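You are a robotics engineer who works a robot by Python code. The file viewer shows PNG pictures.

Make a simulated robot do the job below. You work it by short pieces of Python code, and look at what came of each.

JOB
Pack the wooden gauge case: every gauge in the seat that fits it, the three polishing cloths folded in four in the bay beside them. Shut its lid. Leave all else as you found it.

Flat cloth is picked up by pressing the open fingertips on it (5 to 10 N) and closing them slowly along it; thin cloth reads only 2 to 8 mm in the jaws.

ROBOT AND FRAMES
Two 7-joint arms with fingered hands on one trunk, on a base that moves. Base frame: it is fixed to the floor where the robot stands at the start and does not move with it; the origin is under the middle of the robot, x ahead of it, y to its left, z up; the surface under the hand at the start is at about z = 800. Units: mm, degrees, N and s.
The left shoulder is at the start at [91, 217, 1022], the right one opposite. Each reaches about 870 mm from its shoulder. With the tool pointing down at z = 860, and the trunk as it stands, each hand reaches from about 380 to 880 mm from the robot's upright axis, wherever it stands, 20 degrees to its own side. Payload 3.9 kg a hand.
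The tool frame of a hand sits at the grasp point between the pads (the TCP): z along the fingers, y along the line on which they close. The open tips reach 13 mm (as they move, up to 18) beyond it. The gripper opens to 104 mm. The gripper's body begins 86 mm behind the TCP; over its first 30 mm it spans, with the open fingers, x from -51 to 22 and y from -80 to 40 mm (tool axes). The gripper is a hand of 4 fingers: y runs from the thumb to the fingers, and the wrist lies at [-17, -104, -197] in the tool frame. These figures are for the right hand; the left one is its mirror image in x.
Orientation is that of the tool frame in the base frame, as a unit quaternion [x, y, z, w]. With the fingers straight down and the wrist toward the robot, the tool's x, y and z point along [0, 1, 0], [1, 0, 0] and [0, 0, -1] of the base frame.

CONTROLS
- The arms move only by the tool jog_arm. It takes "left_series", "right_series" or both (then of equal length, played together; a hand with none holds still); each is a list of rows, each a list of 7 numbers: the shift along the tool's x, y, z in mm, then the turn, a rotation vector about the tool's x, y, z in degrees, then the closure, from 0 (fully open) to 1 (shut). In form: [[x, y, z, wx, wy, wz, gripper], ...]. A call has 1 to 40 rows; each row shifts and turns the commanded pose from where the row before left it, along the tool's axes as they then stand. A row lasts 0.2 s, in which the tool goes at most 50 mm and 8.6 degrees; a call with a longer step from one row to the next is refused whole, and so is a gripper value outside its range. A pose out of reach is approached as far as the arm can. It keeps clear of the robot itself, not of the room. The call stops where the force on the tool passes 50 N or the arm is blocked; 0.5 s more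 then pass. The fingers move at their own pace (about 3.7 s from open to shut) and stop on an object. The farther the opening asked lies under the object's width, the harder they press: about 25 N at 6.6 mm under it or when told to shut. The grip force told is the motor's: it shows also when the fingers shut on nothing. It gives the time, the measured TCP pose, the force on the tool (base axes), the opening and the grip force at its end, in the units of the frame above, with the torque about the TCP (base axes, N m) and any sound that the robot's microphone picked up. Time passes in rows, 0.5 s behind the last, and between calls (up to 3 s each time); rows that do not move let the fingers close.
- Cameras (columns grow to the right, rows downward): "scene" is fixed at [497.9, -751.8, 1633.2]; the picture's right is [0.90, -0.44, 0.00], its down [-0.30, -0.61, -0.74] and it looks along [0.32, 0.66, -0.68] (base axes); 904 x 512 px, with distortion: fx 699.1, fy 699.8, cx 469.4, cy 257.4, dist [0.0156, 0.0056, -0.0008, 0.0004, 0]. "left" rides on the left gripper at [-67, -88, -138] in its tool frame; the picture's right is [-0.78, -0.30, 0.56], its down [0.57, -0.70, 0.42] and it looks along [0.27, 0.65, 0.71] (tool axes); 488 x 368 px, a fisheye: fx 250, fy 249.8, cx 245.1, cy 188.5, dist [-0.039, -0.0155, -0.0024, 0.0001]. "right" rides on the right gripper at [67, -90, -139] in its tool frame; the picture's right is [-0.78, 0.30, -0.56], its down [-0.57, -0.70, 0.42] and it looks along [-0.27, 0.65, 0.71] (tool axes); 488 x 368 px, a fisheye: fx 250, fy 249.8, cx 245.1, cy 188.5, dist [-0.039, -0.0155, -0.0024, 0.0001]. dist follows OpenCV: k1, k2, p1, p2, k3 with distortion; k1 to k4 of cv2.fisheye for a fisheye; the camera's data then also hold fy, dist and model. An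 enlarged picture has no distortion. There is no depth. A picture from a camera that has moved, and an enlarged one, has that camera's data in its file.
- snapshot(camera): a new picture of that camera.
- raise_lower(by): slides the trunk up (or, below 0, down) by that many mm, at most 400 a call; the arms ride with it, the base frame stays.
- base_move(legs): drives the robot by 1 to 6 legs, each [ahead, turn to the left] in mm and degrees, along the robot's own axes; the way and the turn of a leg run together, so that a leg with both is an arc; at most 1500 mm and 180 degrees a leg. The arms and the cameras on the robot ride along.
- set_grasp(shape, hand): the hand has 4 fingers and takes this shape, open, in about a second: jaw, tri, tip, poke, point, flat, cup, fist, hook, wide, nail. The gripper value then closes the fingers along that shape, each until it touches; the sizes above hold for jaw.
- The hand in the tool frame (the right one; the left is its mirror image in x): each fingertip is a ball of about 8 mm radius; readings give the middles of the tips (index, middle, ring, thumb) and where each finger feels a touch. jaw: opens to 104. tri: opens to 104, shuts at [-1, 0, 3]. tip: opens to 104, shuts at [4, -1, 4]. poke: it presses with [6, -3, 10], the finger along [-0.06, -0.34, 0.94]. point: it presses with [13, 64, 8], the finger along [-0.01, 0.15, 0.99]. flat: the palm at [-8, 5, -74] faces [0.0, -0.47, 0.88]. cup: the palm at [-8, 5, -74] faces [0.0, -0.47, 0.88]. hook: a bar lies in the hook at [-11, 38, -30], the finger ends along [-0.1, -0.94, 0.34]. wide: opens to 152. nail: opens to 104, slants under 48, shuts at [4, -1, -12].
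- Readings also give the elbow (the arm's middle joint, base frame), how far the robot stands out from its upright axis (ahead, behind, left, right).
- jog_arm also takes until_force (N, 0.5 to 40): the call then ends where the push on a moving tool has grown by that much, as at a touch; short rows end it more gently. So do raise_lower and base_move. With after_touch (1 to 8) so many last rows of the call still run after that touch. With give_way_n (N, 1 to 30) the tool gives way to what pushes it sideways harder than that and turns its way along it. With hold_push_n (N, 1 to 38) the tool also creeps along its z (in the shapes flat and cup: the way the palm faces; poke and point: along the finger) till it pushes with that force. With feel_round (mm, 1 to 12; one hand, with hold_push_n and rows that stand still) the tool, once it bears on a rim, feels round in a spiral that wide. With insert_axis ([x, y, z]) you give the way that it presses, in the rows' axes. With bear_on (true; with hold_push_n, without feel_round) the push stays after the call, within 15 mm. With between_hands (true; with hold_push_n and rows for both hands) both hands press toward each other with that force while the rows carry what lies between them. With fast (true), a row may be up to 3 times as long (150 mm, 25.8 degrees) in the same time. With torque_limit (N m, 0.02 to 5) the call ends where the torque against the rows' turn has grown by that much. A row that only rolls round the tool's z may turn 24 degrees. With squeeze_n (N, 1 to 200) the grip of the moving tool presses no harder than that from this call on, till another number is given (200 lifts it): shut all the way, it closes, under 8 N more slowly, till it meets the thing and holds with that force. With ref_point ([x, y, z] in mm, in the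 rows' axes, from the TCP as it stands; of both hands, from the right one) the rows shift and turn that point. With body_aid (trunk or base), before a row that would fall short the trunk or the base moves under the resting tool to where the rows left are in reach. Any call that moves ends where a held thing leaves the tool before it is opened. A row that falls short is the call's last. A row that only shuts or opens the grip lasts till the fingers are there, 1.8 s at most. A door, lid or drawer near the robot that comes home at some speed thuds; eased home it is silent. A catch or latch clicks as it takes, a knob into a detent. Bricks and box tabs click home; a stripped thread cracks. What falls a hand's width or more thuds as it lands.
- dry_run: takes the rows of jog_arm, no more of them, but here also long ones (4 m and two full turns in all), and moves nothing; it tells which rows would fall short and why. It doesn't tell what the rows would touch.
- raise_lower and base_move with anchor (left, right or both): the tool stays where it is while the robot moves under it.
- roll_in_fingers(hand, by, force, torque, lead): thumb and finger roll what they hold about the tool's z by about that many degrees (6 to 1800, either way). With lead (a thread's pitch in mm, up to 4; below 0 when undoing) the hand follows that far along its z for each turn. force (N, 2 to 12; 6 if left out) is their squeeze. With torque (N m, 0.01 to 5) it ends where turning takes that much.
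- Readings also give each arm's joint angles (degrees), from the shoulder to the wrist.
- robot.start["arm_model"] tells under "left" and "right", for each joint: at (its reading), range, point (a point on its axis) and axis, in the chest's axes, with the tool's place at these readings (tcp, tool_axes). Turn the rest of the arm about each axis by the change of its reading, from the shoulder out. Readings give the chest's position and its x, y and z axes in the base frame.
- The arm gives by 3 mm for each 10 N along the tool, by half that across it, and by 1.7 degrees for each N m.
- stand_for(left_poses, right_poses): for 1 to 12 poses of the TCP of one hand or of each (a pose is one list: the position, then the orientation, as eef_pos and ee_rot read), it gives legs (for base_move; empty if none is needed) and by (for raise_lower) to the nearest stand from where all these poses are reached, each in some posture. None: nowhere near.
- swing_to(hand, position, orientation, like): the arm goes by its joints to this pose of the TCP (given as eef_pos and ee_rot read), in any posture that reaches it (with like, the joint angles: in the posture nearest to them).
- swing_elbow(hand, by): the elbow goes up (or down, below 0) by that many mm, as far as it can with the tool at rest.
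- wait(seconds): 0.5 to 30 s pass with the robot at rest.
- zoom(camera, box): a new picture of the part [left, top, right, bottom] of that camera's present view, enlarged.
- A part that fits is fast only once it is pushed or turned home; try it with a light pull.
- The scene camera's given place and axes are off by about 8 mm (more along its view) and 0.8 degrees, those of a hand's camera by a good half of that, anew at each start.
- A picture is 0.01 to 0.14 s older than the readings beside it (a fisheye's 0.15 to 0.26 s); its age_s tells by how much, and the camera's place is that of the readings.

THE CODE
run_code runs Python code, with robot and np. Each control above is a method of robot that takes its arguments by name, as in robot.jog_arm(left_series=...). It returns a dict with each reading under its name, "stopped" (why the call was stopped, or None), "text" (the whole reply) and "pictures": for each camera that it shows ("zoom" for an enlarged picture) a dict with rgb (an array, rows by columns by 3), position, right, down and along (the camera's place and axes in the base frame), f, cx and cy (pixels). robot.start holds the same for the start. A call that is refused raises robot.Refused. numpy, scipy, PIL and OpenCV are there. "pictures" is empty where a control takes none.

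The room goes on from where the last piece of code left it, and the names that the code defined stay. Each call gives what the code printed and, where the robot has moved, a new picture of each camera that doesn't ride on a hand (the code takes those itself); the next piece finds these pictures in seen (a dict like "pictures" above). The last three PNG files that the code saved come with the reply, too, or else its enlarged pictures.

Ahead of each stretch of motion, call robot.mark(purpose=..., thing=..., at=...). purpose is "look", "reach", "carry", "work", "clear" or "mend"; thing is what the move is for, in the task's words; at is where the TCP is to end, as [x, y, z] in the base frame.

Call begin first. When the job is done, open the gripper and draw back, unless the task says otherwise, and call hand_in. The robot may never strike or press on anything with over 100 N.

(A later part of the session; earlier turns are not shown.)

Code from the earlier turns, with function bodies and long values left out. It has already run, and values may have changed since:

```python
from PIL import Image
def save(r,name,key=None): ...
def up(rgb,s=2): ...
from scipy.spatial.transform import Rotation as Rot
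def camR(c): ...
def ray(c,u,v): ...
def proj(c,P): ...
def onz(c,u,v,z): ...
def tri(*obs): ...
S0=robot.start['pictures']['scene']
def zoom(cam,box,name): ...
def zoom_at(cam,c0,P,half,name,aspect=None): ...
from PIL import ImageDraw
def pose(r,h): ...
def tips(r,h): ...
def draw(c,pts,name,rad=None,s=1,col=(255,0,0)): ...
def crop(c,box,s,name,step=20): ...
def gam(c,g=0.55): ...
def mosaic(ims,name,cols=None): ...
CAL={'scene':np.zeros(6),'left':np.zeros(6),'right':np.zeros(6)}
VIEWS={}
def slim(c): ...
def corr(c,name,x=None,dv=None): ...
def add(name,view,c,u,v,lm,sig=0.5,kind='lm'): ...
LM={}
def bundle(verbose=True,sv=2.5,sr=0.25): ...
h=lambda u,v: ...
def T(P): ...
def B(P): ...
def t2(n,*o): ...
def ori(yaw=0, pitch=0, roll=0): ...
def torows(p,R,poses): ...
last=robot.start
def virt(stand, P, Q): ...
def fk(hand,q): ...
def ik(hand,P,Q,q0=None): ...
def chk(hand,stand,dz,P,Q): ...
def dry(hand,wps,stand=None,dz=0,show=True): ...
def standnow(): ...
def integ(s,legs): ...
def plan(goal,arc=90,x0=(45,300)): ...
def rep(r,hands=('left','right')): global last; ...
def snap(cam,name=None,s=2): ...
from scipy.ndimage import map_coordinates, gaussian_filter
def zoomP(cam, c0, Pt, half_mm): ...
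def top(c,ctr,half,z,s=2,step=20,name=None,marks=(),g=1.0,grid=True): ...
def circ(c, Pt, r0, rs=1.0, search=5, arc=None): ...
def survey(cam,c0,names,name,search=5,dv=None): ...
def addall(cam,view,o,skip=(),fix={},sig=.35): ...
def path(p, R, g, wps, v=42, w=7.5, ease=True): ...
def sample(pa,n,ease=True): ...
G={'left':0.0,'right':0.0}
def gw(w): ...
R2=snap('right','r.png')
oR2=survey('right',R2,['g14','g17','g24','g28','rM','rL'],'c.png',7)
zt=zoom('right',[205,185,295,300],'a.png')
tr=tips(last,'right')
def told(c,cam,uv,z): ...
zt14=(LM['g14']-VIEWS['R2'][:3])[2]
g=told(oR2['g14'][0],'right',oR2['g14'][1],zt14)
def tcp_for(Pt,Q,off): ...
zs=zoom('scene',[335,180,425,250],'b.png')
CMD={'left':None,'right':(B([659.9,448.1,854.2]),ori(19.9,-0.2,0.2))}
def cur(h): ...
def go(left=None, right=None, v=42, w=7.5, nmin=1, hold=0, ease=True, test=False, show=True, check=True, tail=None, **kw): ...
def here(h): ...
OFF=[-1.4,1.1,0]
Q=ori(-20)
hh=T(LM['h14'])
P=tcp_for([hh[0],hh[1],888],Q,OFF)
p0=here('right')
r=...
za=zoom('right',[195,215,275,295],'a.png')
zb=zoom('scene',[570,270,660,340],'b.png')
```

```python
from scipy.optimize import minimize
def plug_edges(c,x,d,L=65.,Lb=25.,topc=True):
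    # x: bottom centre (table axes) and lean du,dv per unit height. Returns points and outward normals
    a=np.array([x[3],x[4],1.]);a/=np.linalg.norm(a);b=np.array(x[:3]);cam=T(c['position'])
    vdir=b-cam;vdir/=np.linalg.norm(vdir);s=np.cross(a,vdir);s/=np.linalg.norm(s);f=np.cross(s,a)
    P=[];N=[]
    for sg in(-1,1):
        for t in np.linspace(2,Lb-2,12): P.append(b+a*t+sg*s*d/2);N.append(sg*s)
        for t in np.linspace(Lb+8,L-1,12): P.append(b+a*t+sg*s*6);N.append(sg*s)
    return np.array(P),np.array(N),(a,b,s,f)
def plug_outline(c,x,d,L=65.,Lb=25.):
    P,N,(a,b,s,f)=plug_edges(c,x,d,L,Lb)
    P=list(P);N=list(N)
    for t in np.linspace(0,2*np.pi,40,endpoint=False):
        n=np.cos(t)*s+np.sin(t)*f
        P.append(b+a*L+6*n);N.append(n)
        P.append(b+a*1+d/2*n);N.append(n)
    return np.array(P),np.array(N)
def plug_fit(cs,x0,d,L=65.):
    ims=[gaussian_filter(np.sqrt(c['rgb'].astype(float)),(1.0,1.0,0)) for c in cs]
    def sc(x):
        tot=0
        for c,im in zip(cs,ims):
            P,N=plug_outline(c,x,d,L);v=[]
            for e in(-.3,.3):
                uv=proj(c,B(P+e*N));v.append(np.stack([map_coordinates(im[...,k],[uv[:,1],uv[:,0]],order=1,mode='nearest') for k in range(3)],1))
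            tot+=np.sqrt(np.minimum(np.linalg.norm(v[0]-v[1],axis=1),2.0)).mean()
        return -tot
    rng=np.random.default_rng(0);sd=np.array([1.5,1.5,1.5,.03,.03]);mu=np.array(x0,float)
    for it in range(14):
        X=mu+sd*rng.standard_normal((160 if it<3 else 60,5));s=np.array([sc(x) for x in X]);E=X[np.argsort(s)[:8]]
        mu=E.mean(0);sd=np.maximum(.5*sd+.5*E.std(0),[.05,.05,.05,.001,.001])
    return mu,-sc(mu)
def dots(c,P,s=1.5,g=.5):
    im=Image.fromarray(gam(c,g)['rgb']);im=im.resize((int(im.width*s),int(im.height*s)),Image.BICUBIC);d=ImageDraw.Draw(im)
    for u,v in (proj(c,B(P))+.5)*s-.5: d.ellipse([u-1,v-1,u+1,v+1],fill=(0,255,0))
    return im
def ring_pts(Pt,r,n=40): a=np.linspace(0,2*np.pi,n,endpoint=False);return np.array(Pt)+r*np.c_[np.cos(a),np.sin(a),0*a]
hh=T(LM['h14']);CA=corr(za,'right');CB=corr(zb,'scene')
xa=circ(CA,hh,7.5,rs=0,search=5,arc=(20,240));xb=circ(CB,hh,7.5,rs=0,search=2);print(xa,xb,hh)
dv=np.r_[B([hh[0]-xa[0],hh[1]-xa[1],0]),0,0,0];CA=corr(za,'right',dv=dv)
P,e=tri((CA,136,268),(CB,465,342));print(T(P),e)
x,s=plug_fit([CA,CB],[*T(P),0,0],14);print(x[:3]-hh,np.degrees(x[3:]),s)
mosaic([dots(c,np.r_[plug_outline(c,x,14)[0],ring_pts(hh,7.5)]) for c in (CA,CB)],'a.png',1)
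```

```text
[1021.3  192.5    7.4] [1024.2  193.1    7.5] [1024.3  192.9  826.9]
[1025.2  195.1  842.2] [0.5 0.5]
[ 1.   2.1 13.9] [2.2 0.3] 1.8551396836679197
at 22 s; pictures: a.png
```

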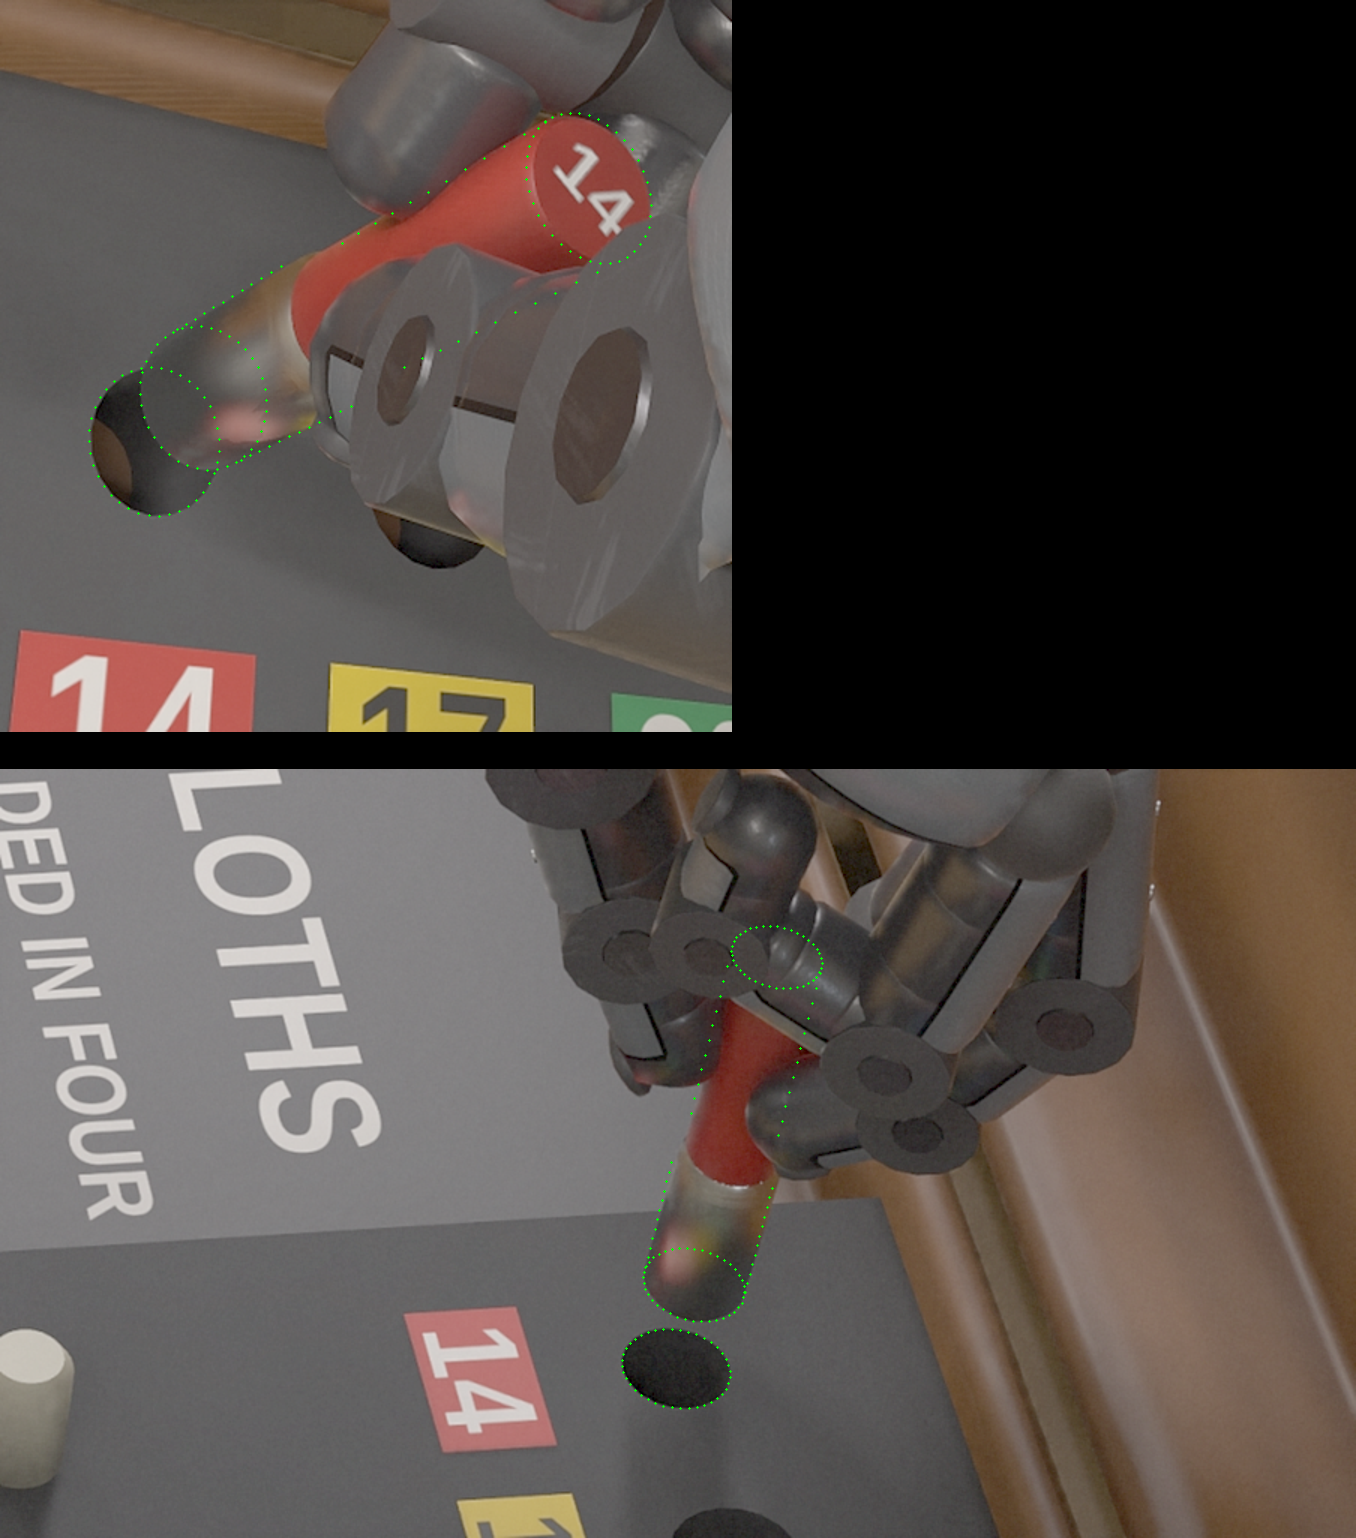

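```python
for L in (60,61,62,63,64,65):
    x,s=plug_fit([CA,CB],[*T(P),0.03,0],14,L);print(L,x[:3]-hh,np.degrees(x[3:]),round(s,3))
```

```text
60 [ 0.9  2.2 14. ] [ 3.5 -0.4] 1.841
61 [ 0.7  2.5 14.4] [ 4.4 -2.8] 1.915
62 [ 0.8  2.4 14.2] [ 3.9 -1.9] 1.931
63 [ 0.9  2.3 14. ] [ 3.3 -1. ] 1.912
64 [ 0.9  2.3 13.8] [ 2.8 -0.5] 1.857
65 [ 1.   2.2 13.9] [2.2 0.3] 1.856
at 22 s; pictures: none, as the robot has not moved
```

```python
def align(h,x,target,frac=1.0):
    # pose that sets the held thing's reference point x[:3] on target (both true, table axes), upright
    p,R=cur(h);pm,Rm=pose(last,h)
    a=B(np.array([x[3],x[4],1.]));a/=np.linalg.norm(a);ax=np.cross(a,[0,0,1.])
    Rf=Rot.from_rotvec(ax*frac).as_matrix()
    arm=pm+DV[:3]-B(x[:3])
    return T(p+(B(target)+Rf@arm)-(pm+DV[:3])),Rf@R
DV=dv
x,s=plug_fit([CA,CB],[*T(P),0.06,-0.03],14,62)
P1,Q1=align('right',x,hh+[0,0,4],0.9);print(P1-here('right'))
r=go(right=[(P1,Q1,None)],v=8,w=2,nmin=3)
r=go(right=[(P1+[0,0,-30],None,None)],v=4,ease=False,until_force=4,check=False)
print(r['right_fingertips'],r['right_ft_torque'])
za=zoom('right',[195,215,275,295],'a.png');zb=zoom('scene',[570,270,660,340],'b.png')
```

```text
[ -3.7  -1.  -10.2]
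t=23.1 stopped: None
  right T [1020.2  194.2  879.1] ypr [-19.7   4.   -0.4] F [-0.1 -0.1 -0.3] w 5.2 gf 15.6 {'right_touch': [[3.6, 5.6, 3.6], [-7.0, 4.8, 3.2], None, [-0.3, -5.8, 3.4]]}
t=25.4 stopped: stopped in row 8 (right hand): the force on the tool changed by as much as was asked; the commanded pose now lies on the row's line, as far along as the tool got
  right T [1020.4  194.3  853.1] ypr [-19.7   3.9  -0.5] F [ 0.1 -0.2  0.7] w 4.8 gf 15.7 {'right_touch': [[2.2, 4.8, 3.1], [-6.9, 5.1, 3.5], None, [-0.5, -4.3, 2.5]]}
   stopped in row 8 (right hand) the force on the tool changed by as much as was asked; the commanded pose now lies on the row's line, as far along as the tool got
  > ["stopped in row 8 (right hand): the force on the tool changed by as much as was asked; the commanded pose now lies on the row's line, as far along as the tool got"]
[[7.6, 8.9, 3.0], [-11.0, 7.8, 3.3], [-29.8, -4.5, -63.5], [-1.4, -11.2, 1.7]] [0.02, -0.01, 0.01]
at 25 s; pictures: scene, a.png, b.png
```

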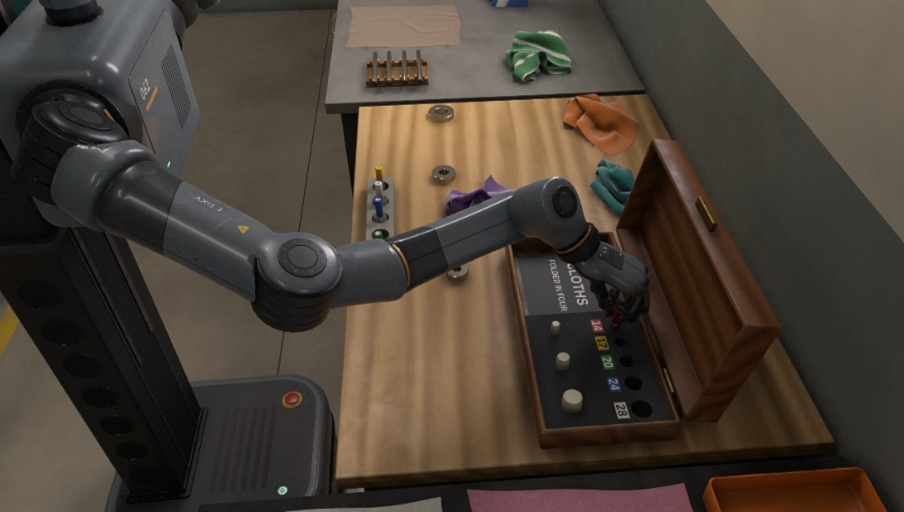

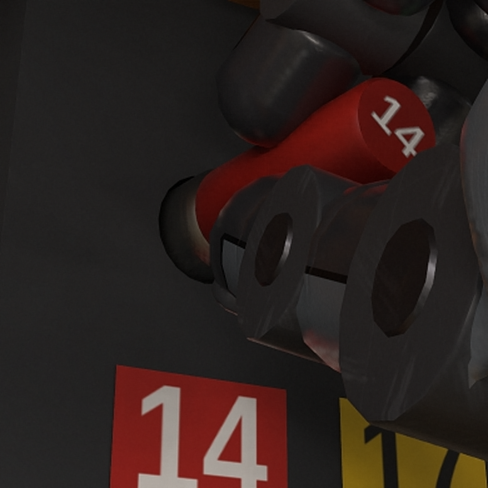

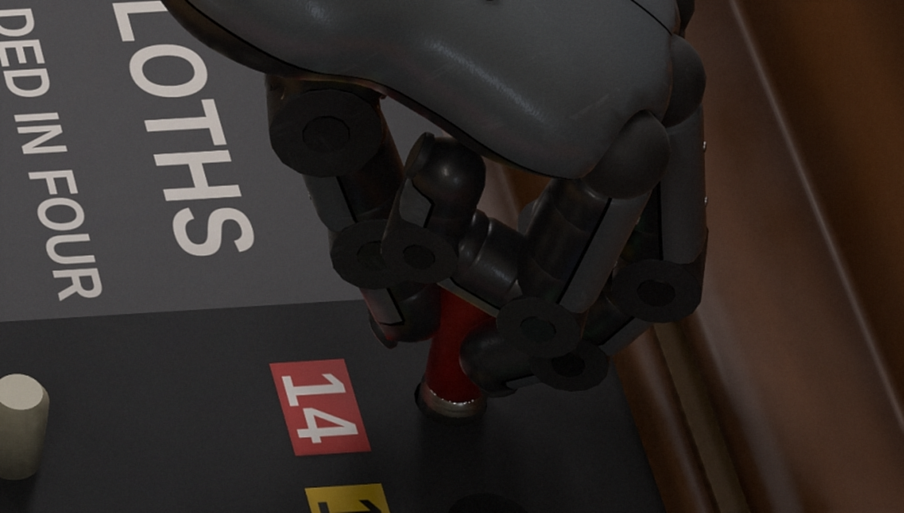

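```python
YAW={'g17':30,'g20':20,'g24':22,'g28':25}
def release_and_next(nxt):
    p0=here('right');g=T(LM[nxt]);Q=ori(YAW[nxt])
    robot.mark(purpose='clear',thing='plug gauge',at=B(p0+[0,0,45]).tolist())
    go(right=[(None,None,gw(26))])
    robot.mark(purpose='reach',thing='plug gauge '+nxt[1:],at=B([g[0],g[1],854]).tolist())
    mid=(p0+g)/2;mid[2]=945;mid[0]+=10
    go(right=[(p0+[0,0,32],None,gw(30)),(p0+[-25,10,62],None,gw(34)),(mid,ori(5),None),([g[0]+15,g[1]-10,915],Q,None),([g[0],g[1],892],Q,None)],hold=1)
def grasp_plug(n,off=(-1.4,0.8,0)):
    c0=snap('right');o=survey('right',c0,[n],'c.png',5)
    g=told(o[n][0],'right',o[n][1],866.2);Q=ori(YAW[n]);P=tcp_for([g[0],g[1],854],Q,off)
    assert np.linalg.norm((g-T(LM[n]))[:2])<5
    pm=T(pose(last,'right')[0]);P[:2]+=(here('right')-pm)[:2]
    go(right=[([P[0],P[1],P[2]+18],Q,gw(32)),(P,Q,gw(26))],v=15)
    r=go(right=[(None,None,1.0)],squeeze_n=15)
    return r
release_and_next('g17')
R5=snap('right','r.png')
zb=zoom('scene',[570,270,660,340],'b.png')
```

```text
t=26.9 stopped: None
  right T [1020.5  194.3  852.6] ypr [-19.7   3.9  -0.5] F [-0.1 -0.1  0.2] w 27.8 gf 0.1 {'right_mean force': [-0.05, -0.1, 0.6]}
t=30.5 stopped: None
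  right T [660.8 590.8 891.6] ypr [30.   0.1  0.1] F [ 0.  -0.3  0.6] w 34.8 gf 0.1 {}
at 31 s; pictures: scene, r.png, b.png
```

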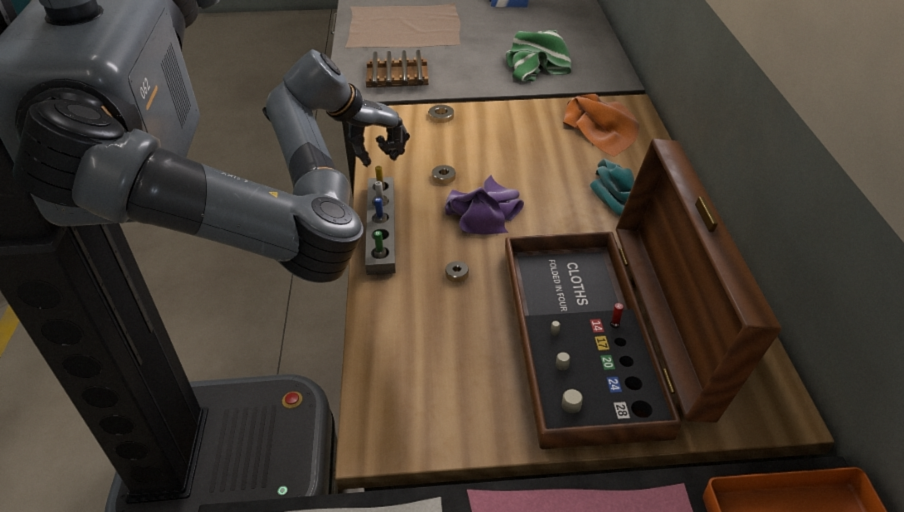

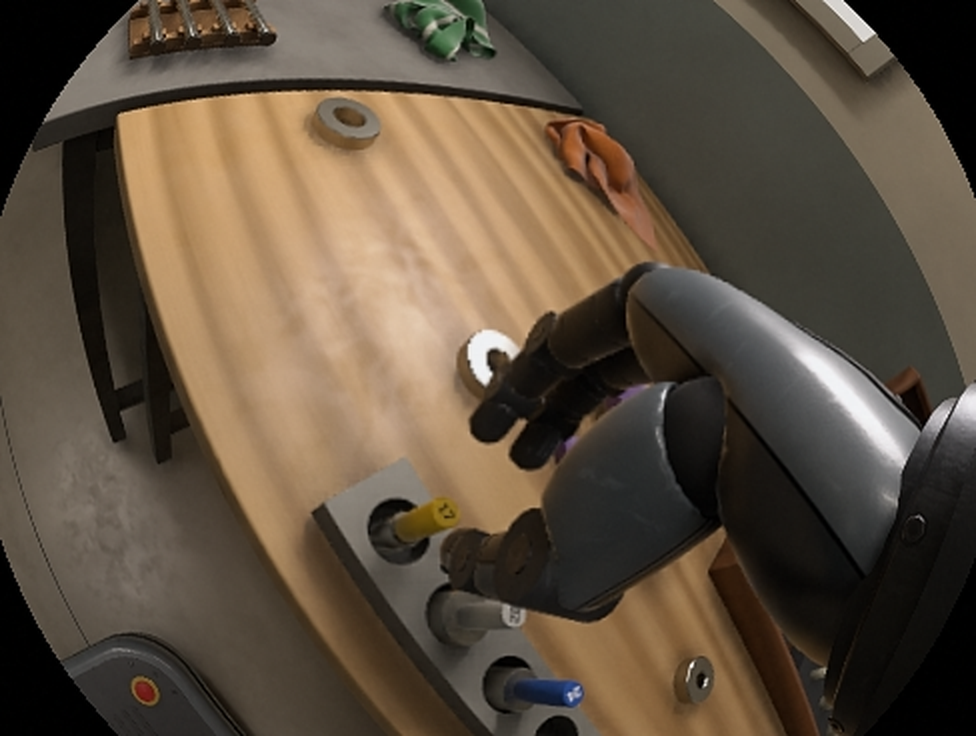

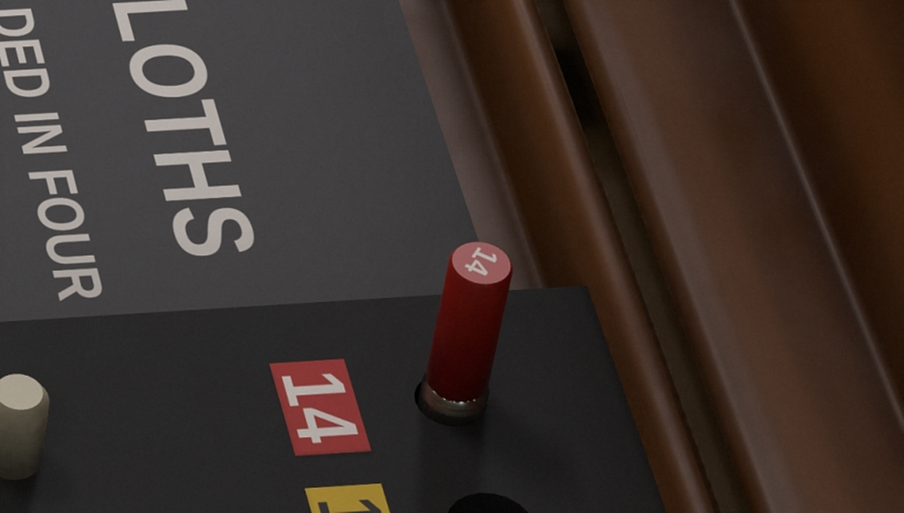

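```python
HY={'h17':-20,'h20':-22,'h24':-26,'h28':-30}
def carry_plug(n):
    hn='h'+n[1:];Q=ori(HY[hn]);hh=T(LM[hn]);P=tcp_for([hh[0]-2.5,hh[1]-1.5,885],Q,OFF);p0=here('right')
    robot.mark(purpose='carry',thing='plug gauge '+n[1:],at=B([P[0],P[1],853]).tolist())
    mid=(p0+P)/2;mid[2]=938
    return go(right=[(p0+[0,0,35],None,None),(p0+[25,-5,70],None,None),(mid,ori(0),None),([P[0]-30,P[1]+8,916],Q,None),(P,Q,None)],v=38,hold=1)
def measure_plug(n):
    global DV,hh,CA,CB,xfit
    hn='h'+n[1:];d=float(n[1:]);hh=T(LM[hn])
    za=zoom('right',[190,215,275,300],'a.png')
    u,v=proj(corr(S0,'scene'),B(hh+[0,0,25]));zb=zoom('scene',[u-45,v-30,u+45,v+30],'b.png')
    CA=corr(za,'right');CB=corr(zb,'scene')
    xa=circ(CA,hh,d/2+.5,rs=0,search=6,arc=(40,220));print('hole seen',xa[:2]-hh[:2])
    DV=np.r_[B([hh[0]-xa[0],hh[1]-xa[1],0]),0,0,0];CA=corr(za,'right',dv=DV)
    p,R=pose(last,'right');b=T(p+DV[:3]+R@[-1.4,1.1,47.5])
    xfit,s=max((plug_fit([CA,CB],[*(b+[k*.8,0,0]),-k*.03+0.03,0],d,62) for k in (-1,0,1)),key=lambda t:t[1])
    print('bottom off',xfit[:3]-hh,'lean',np.degrees(xfit[3:]),round(s,2),'pred',b-hh)
    mosaic([dots(c,np.r_[plug_outline(c,xfit,d,62)[0],ring_pts(hh,d/2+.5)],1.2) for c in (CA,CB)],'a.png',2)
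r=grasp_plug('g17');r=carry_plug('g17');measure_plug('g17')
```

```text
g17 [655.  591.3   5.8] d [-4.9  1.3]
t=31.6 stopped: None
  right T [654.5 592.7 853.3] ypr [30.   0.1  0.1] F [ 0.1 -0.1  0.4] w 28.9 gf 7.9 {}
t=33.3 stopped: None
  right T [654.6 592.5 853.5] ypr [30.   0.1  0.1] F [ 0.1 -0.1  0.3] w 4.4 gf 10.3 {'right_mean force': [0.14, -0.09, 0.46], 'right_touch': [[2.1, 4.0, 3.8], [-7.4, 5.6, 4.9], None, [-2.0, -4.9, 3.0]]}
t=37.7 stopped: None
  right T [1020.6  157.6  884.2] ypr [-20.    0.4   0.2] F [ 0.1  0.1 -0.1] w 2.6 gf 10.6 {'right_touch': [[2.2, 2.5, 4.4], [-7.5, 5.7, 3.4], None, [-1.5, -5.1, 3.2]]}
hole seen [-3.6  0.1]
bottom off [-3.  -1.3  9.6] lean [ 2.  -0.9] 1.67 pred [ 0.9 -1.9  9.7]
at 38 s; pictures: scene, c.png, b.png
```

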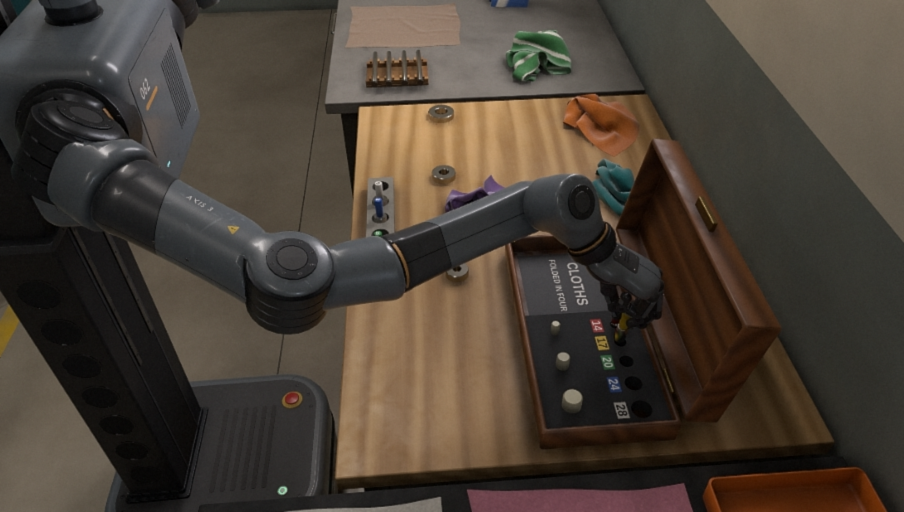

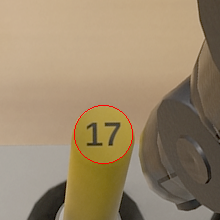

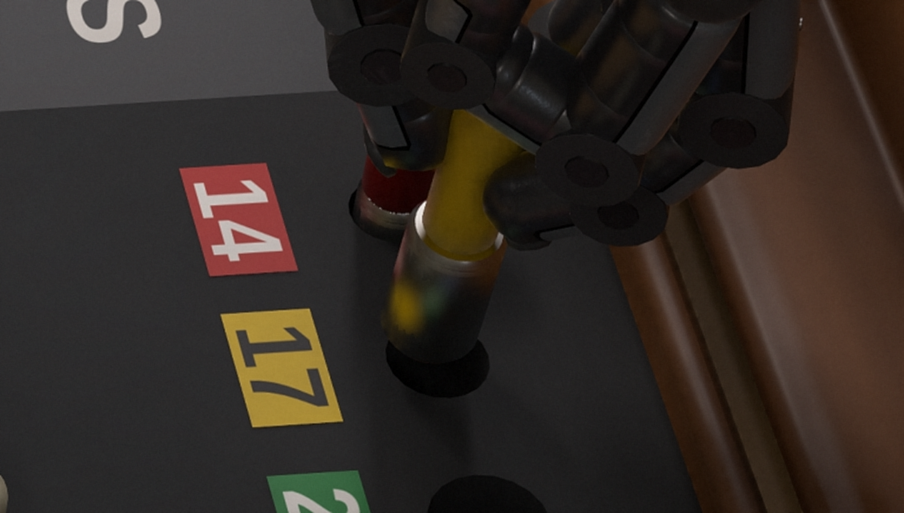

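View /workdir/runs/start0/a.png

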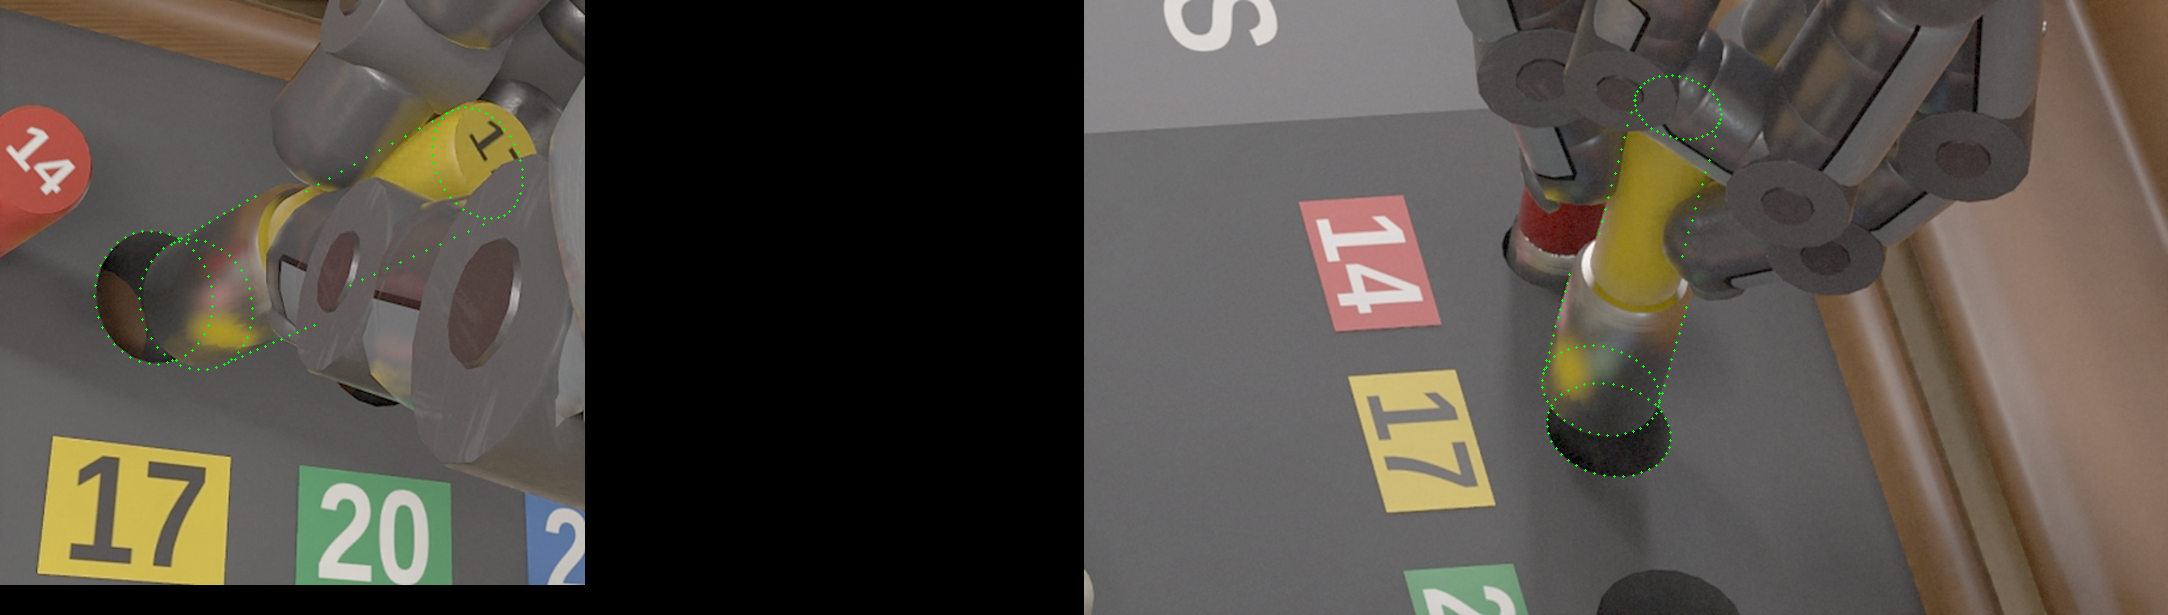

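```python
def refine(cs,x0,d,L=62):
    ims=[gaussian_filter(np.sqrt(c['rgb'].astype(float)),(1.0,1.0,0)) for c in cs]
    def sc(x):
        tot=0
        for c,im in zip(cs,ims):
            P,N=plug_outline(c,x,d,L);v=[]
            for e in(-.3,.3):
                uv=proj(c,B(P+e*N));v.append(np.stack([map_coordinates(im[...,k],[uv[:,1],uv[:,0]],order=1,mode='nearest') for k in range(3)],1))
            tot+=np.sqrt(np.minimum(np.linalg.norm(v[0]-v[1],axis=1),2.0)).mean()
        return -tot
    g=[np.r_[x0[:3],a,b] for a in np.arange(-.08,.12,.01) for b in np.arange(-.1,.1,.01)]
    s=np.array([sc(x) for x in g]);x=g[np.argmin(s)]
    r=minimize(sc,x,method='Nelder-Mead',options=dict(initial_simplex=np.vstack([x,x+np.diag([.3,.3,.3,.006,.006])]),maxfev=300))
    return r.x,-r.fun
xfit,s=refine([CA,CB],xfit,17);print(xfit[:3]-hh,np.degrees(xfit[3:]),s)
NPIC=[0]
def fn(): NPIC[0]+=1; return 'p%03d.png'%NPIC[0]
def showfit(d):
    a=dots(CA,np.r_[plug_outline(CA,xfit,d,62)[0],ring_pts(hh,d/2+.5)],1.05);b=dots(CB,np.r_[plug_outline(CB,xfit,d,62)[0],ring_pts(hh,d/2+.5)],1.0).crop((200,0,712,512))
    mosaic([a,b],fn(),2)
showfit(17)
def insert_plug():
    P1,Q1=align('right',xfit,hh+[0,0,3],0.9)
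    go(right=[(P1,Q1,None)],v=8,w=2,nmin=3)
    return go(right=[(P1+[0,0,-29],None,None)],v=4,ease=False,until_force=4,check=False)
```

```text
[-3.1 -1.3  9.5] [ 2.3 -0.8] 1.6848993409356965
at 38 s; pictures: p001.png
```

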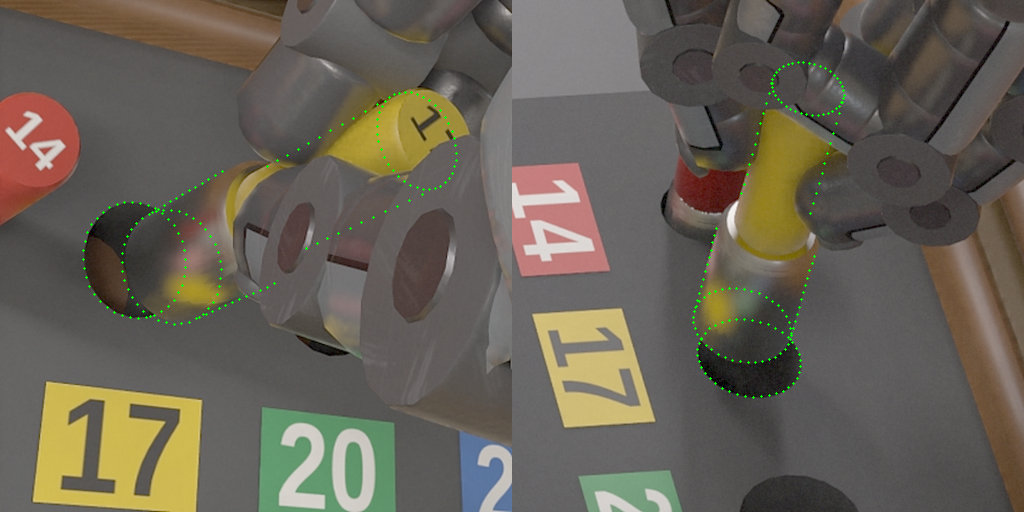

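```python
cs=corr(seen['scene'],'scene')
print(T(onz(CA,27/1.05,140/1.05,867)),T(onz(CA,27/1.05,140/1.05,870)),T(LM['h14']))
for L in (62,63,64,65,66):
    x,s=refine([CA,CB],xfit,17,L);print(L,x[:3]-hh,np.degrees(x[3:]),round(s,3))
```

```text
[1024.9  192.8  867. ] [1023.8  193.8  870. ] [1024.3  192.9  826.9]
62 [-3.1 -1.4  9.6] [ 2.2 -0.7] 1.689
63 [-3.1 -1.2  9.8] [ 2.4 -2.6] 1.733
64 [-3.1 -1.2  9.6] [ 2.3 -1.3] 1.75
65 [-3.1 -1.4  9.6] [ 2.1 -0.8] 1.732
66 [-3.1 -1.3  9.7] [ 2.2 -1.2] 1.685
at 38 s; pictures: none, as the robot has not moved
```

```python
PL=64
xfit,s=refine([CA,CB],xfit,17,PL)
r=insert_plug()
def showfit(d):
    a=dots(CA,np.r_[plug_outline(CA,xfit,d,PL)[0],ring_pts(hh,d/2+.5)],1.05);b=dots(CB,np.r_[plug_outline(CB,xfit,d,PL)[0],ring_pts(hh,d/2+.5)],1.0).crop((200,0,712,512))
    mosaic([a,b],fn(),2)
def measure_plug(n):
    global DV,hh,CA,CB,xfit
    hn='h'+n[1:];d=float(n[1:]);hh=T(LM[hn])
    za=robot.zoom(camera='right',box=[188,215,276,303])['pictures']['zoom']
    u,v=proj(corr(S0,'scene'),B(hh+[0,0,25]));zb=robot.zoom(camera='scene',box=[int(k) for k in (u-50,v-33,u+50,v+33)])['pictures']['zoom']
    CA=corr(za,'right');CB=corr(zb,'scene')
    xa=circ(CA,hh+[-3,0,0],d/2+.5,rs=0,search=3,arc=(30,200));print('hole seen',xa[:2]-hh[:2])
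    DV=np.r_[B([hh[0]-xa[0],hh[1]-xa[1],0]),0,0,0];CA=corr(za,'right',dv=DV)
    p,R=pose(last,'right');b=T(p+DV[:3]+R@[-1.4,0,47.5])
    xfit,s=max((plug_fit([CA,CB],[*(b+[k*1.5,0,0]),-k*.03+0.03,0],d,PL) for k in (-1,0,1)),key=lambda t:t[1])
    xfit,s=refine([CA,CB],xfit,d,PL)
    print('bottom off',xfit[:3]-hh,'lean',np.degrees(xfit[3:]),round(s,2),'pred',b-hh)
    showfit(d)
if T(last['right_eef_pos'])[2]<855:
    release_and_next('g20')
    R5=snap('right',fn())
```

```text
t=38.8 stopped: None
  right T [1022.2  159.8  877.8] ypr [-20.    2.5  -0.3] F [-0.1  0.1 -0.2] w 3.3 gf 15.3 {'right_touch': [[2.1, 2.7, 2.4], [-7.9, 6.1, 4.0], None, [-1.3, -4.8, 3.5]]}
t=41.3 stopped: stopped in row 8 (right hand): the force on the tool changed by as much as was asked; the commanded pose now lies on the row's line, as far along as the tool got
  right T [1022.2  160.2  852.2] ypr [-20.    2.5  -0.3] F [0.  0.4 1.2] w 4.1 gf 14.5 {'right_touch': [[1.8, 2.7, 2.8], [-7.5, 6.3, 3.1], None, [-2.3, -5.2, 2.0]]}
   stopped in row 8 (right hand) the force on the tool changed by as much as was asked; the commanded pose now lies on the row's line, as far along as the tool got
  > ["stopped in row 8 (right hand): the force on the tool changed by as much as was asked; the commanded pose now lies on the row's line, as far along as the tool got"]
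t=42.8 stopped: None
  right T [1022.3  159.9  851.2] ypr [-20.    2.4  -0.3] F [-0.2  0.   0.5] w 26.6 gf 0.0 {'right_mean force': [-0.06, 0.2, 0.96]}
t=46.0 stopped: None
  right T [661.5 398.6 892.2] ypr [19.4  0.1  0.2] F [-0.   0.1  0.2] w 34.0 gf 0.1 {}
at 46 s; pictures: scene, p002.png
```

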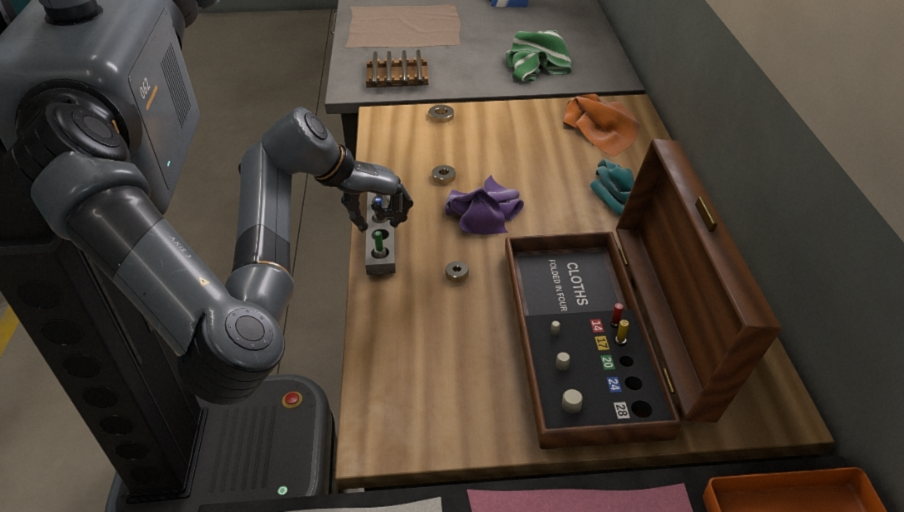

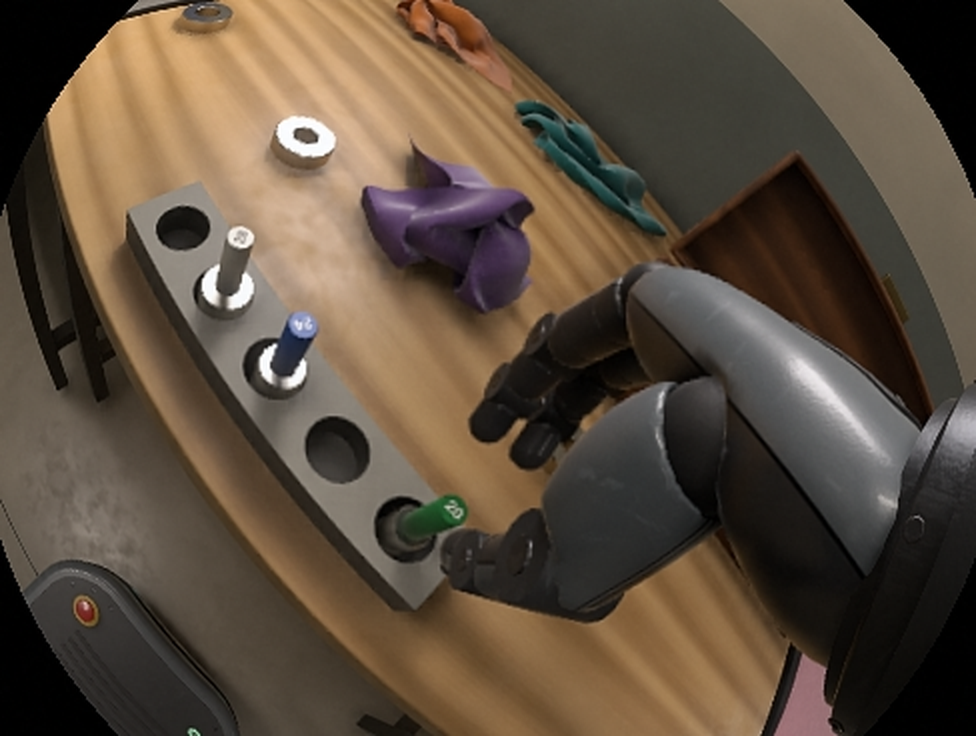

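```python
def grasp_plug(n,off=(-1.0,0.5,0)):
    c0=snap('right');o=survey('right',c0,[n],fn(),6)
    g=told(o[n][0],'right',o[n][1],866.2);Q=ori(YAW[n]);P=tcp_for([g[0],g[1],854],Q,off)
    assert np.linalg.norm((g-T(LM[n]))[:2])<6
    pm=T(pose(last,'right')[0]);P[:2]+=(here('right')-pm)[:2]
    go(right=[([P[0],P[1],P[2]+18],Q,gw(32)),(P,Q,gw(26))],v=15)
    r=go(right=[(None,None,1.0)],squeeze_n=15)
    assert r['right_gripper_force']>5 and sum(t is not None for t in r.get('right_touch',[]))>=3
    return r
r=grasp_plug('g20');r=carry_plug('g20');measure_plug('g20')
```

```text
g20 [659.8 398.1   5.9] d [-0.7  0.8]
t=47.1 stopped: None
  right T [659.1 398.1 853.7] ypr [19.6 -0.   0.2] F [ 0.3 -0.2  0.4] w 25.5 gf 0.0 {}
t=48.8 stopped: None
  right T [659.3 398.5 853.9] ypr [19.6  0.1  0.2] F [-0.2  0.   0.7] w 1.1 gf 10.8 {'right_mean force': [0.01, -0.08, 0.51], 'right_touch': [[3.2, 4.0, 5.2], [-7.5, 4.0, 3.2], None, [-1.1, -6.6, 3.1]]}
t=52.4 stopped: None
  right T [1020.9  120.4  884. ] ypr [-22.1   0.    0.1] F [ 0.2  0.1 -0.3] w 1.1 gf 14.8 {'right_touch': [[2.6, 5.0, 3.7], [-7.0, 5.4, 4.1], None, [-1.1, -5.9, 2.6]]}
hole seen [-3.2 -0.7]
bottom off [-1.8 -0.5  8.1] lean [ 1.9 -0.4] 1.69 pred [-0.3 -0.8  9.6]
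at 52 s; pictures: scene, p003.png, p004.png
```

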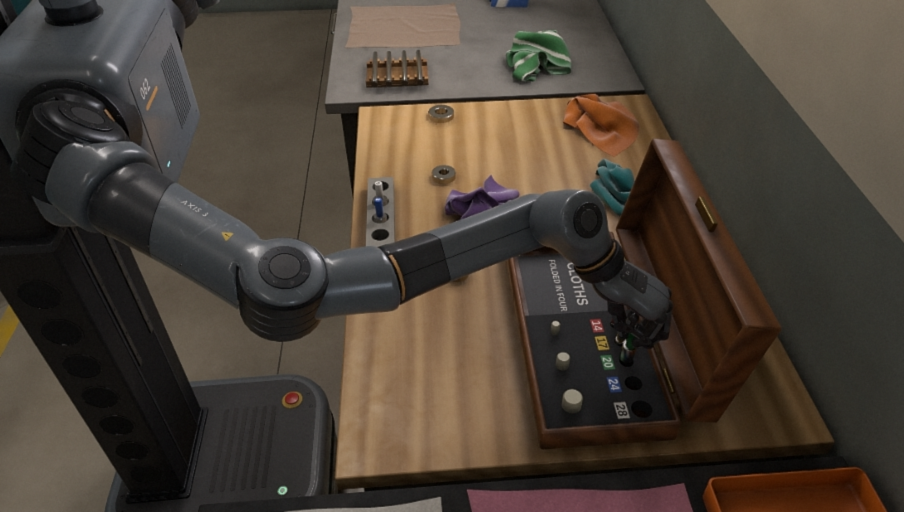

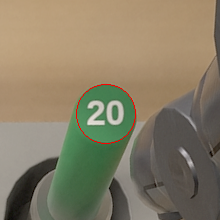

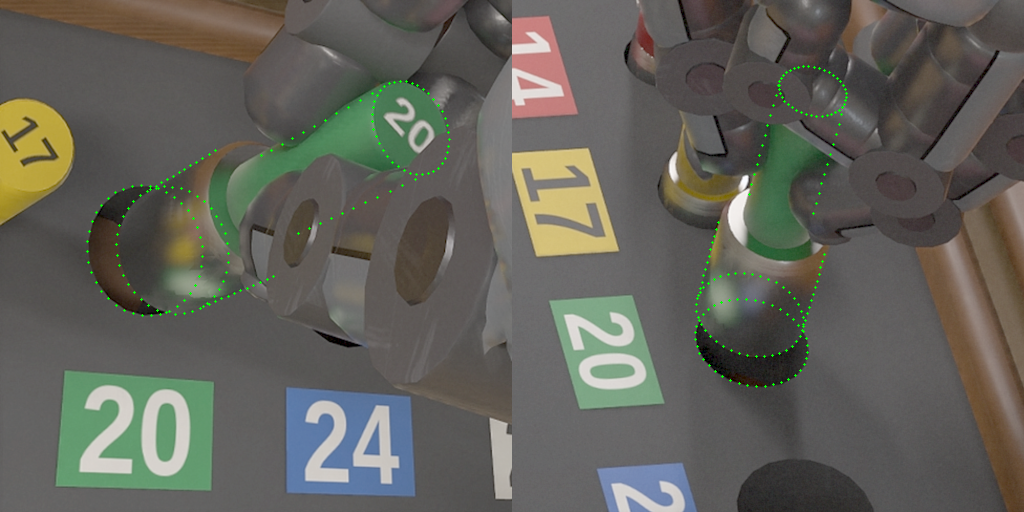

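```python
def carry_plug(n):
    hn='h'+n[1:];Q=ori(HY[hn],2.0);hh=T(LM[hn]);P=tcp_for([hh[0]-2.7,hh[1]-0.8,884],Q,OFF);p0=here('right')
    robot.mark(purpose='carry',thing='plug gauge '+n[1:],at=B([P[0],P[1],853]).tolist())
    mid=(p0+P)/2;mid[2]=938
    return go(right=[(p0+[0,0,35],None,None),(p0+[25,-5,70],None,None),(mid,ori(0),None),([P[0]-30,P[1]+8,916],Q,None),(P,Q,None)],v=38,hold=1)
r=insert_plug()
assert T(last['right_eef_pos'])[2]<856
release_and_next('g24');r=grasp_plug('g24');r=carry_plug('g24');measure_plug('g24')
```

```text
t=53.5 stopped: None
  right T [1021.3  122.2  879. ] ypr [-22.    1.8   0.6] F [-0.2  0.2 -0.6] w 1.1 gf 15.2 {'right_touch': [[2.9, 4.7, 4.2], [-7.0, 5.0, 3.6], None, [-1.0, -5.3, 2.8]]}
t=55.9 stopped: stopped in row 8 (right hand): the force on the tool changed by as much as was asked; the commanded pose now lies on the row's line, as far along as the tool got
  right T [1021.3  122.   853.7] ypr [-22.    1.8   0.6] F [-0.3  0.2  0.8] w 1.5 gf 15.0 {'right_touch': [[3.2, 5.7, 4.4], [-6.4, 5.6, 5.6], None, [-1.5, -5.5, 3.0]]}
   stopped in row 8 (right hand) the force on the tool changed by as much as was asked; the commanded pose now lies on the row's line, as far along as the tool got
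  > ["stopped in row 8 (right hand): the force on the tool changed by as much as was asked; the commanded pose now lies on the row's line, as far along as the tool got"]
t=57.4 stopped: None
  right T [1021.3  122.   853.1] ypr [-22.    1.8   0.6] F [-0.3  0.2  0.4] w 25.9 gf 0.1 {'right_mean force': [-0.24, 0.25, 0.72]}
t=60.8 stopped: None
  right T [661.1 492.  891.9] ypr [21.8 -0.5 -0.2] F [-0.1 -0.   0.3] w 34.0 gf 0.1 {}
g24 [658.1 491.6   6. ] d [-2.1  1.4]
t=61.8 stopped: None
  right T [658.5 491.7 853.9] ypr [21.8 -0.5 -0.2] F [-0.3 -0.2  0.2] w 26.3 gf 0.1 {}
t=63.7 stopped: None
  right T [658.4 491.8 854.4] ypr [21.8 -0.5 -0.2] F [ 0.  -0.1  0.3] w 4.1 gf 14.4 {'right_mean force': [-0.26, -0.12, 0.39], 'right_touch': [[3.8, 5.4, 4.1], [-7.5, 3.0, 3.3], None, [-0.1, -4.7, 2.5]]}
t=67.9 stopped: None
  right T [1021.    82.1  883. ] ypr [-26.    2.1  -0.2] F [-0.1  0.1 -0.8] w 3.3 gf 14.6 {'right_touch': [[4.9, 5.2, 4.0], [-6.4, 4.1, 3.9], None, [0.0, -5.0, 2.6]]}
hole seen [-3.4  0.9]
bottom off [0.5 0.  8.8] lean [0.5 1.6] 1.83 pred [ 1.4 -1.5  8.7]
at 68 s; pictures: scene, p005.png, p006.png
```

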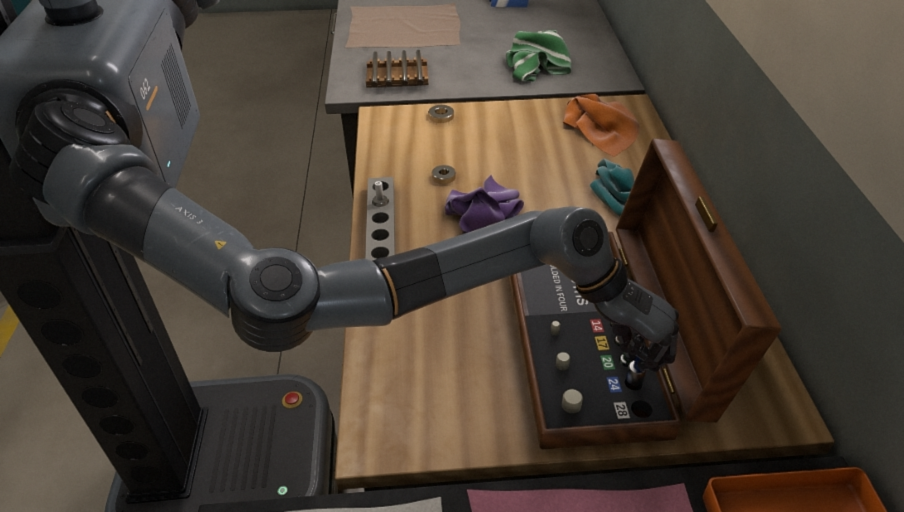

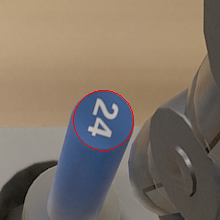

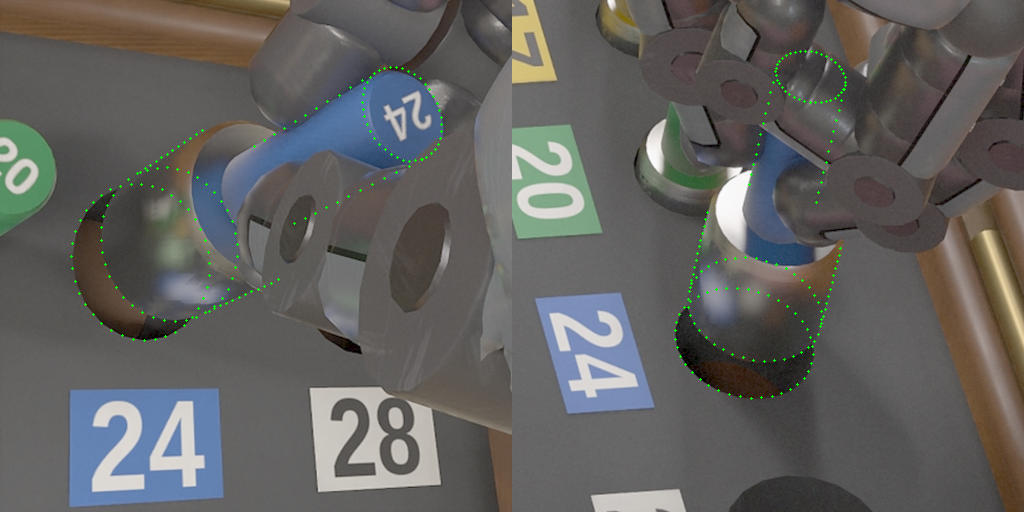

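```python
r=insert_plug()
assert T(last['right_eef_pos'])[2]<856
release_and_next('g28');r=grasp_plug('g28');r=carry_plug('g28');measure_plug('g28')
```

```text
t=69.0 stopped: None
  right T [1020.8   80.5  877.4] ypr [-26.    1.7   1.1] F [-0.3 -0.  -0.8] w 3.3 gf 15.5 {'right_touch': [[3.9, 4.0, 4.2], [-6.8, 4.7, 4.5], None, [-0.5, -4.9, 2.8]]}
t=71.3 stopped: stopped in row 8 (right hand): the force on the tool changed by as much as was asked; the commanded pose now lies on the row's line, as far along as the tool got
  right T [1020.6   80.   853.3] ypr [-26.    1.7   1.1] F [-0.2  0.2  0.8] w 3.3 gf 15.2 {'right_touch': [[4.2, 5.4, 4.2], [-6.9, 4.0, 3.4], None, [-0.4, -5.4, 3.4]]}
   stopped in row 8 (right hand) the force on the tool changed by as much as was asked; the commanded pose now lies on the row's line, as far along as the tool got
  > ["stopped in row 8 (right hand): the force on the tool changed by as much as was asked; the commanded pose now lies on the row's line, as far along as the tool got"]
t=72.7 stopped: None
  right T [1019.9   80.   853.1] ypr [-26.    1.7   1.1] F [-0.2  0.   0.4] w 26.3 gf 0.0 {'right_mean force': [-0.1, 0.2, 0.67]}
t=76.7 stopped: None
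  right T [661.  541.2 893.6] ypr [24.8 -0.1  0.2] F [-0.2 -0.4  0.2] w 34.0 gf 0.1 {}
g28 [658.6 540.4   6.1] d [-1.4  0.6]
t=77.8 stopped: None
  right T [659.1 541.4 854.4] ypr [24.8 -0.2  0.2] F [-0.3 -0.2  0.3] w 24.4 gf 0.1 {}
t=79.5 stopped: None
  right T [659.2 541.5 854.5] ypr [24.8 -0.1  0.2] F [-0.   0.1  0.4] w 4.8 gf 10.5 {'right_mean force': [-0.24, 0.11, 0.33], 'right_touch': [[3.1, 4.1, 4.0], [-7.4, 2.7, 2.8], None, [-1.1, -7.3, 2.1]]}
t=84.1 stopped: None
  right T [1020.3   37.7  883.6] ypr [-30.    2.1   0.1] F [ 0.   0.  -1.1] w 2.6 gf 14.7 {'right_touch': [[4.0, 4.8, 4.2], [-7.4, 4.3, 4.5], None, [-1.2, -6.2, 2.2]]}
hole seen [-3.6  0.1]
bottom off [-2.3  0.1  8.4] lean [1.4 1.9] 1.89 pred [ 0.9 -0.9  9.3]
at 84 s; pictures: scene, p007.png, p008.png
```

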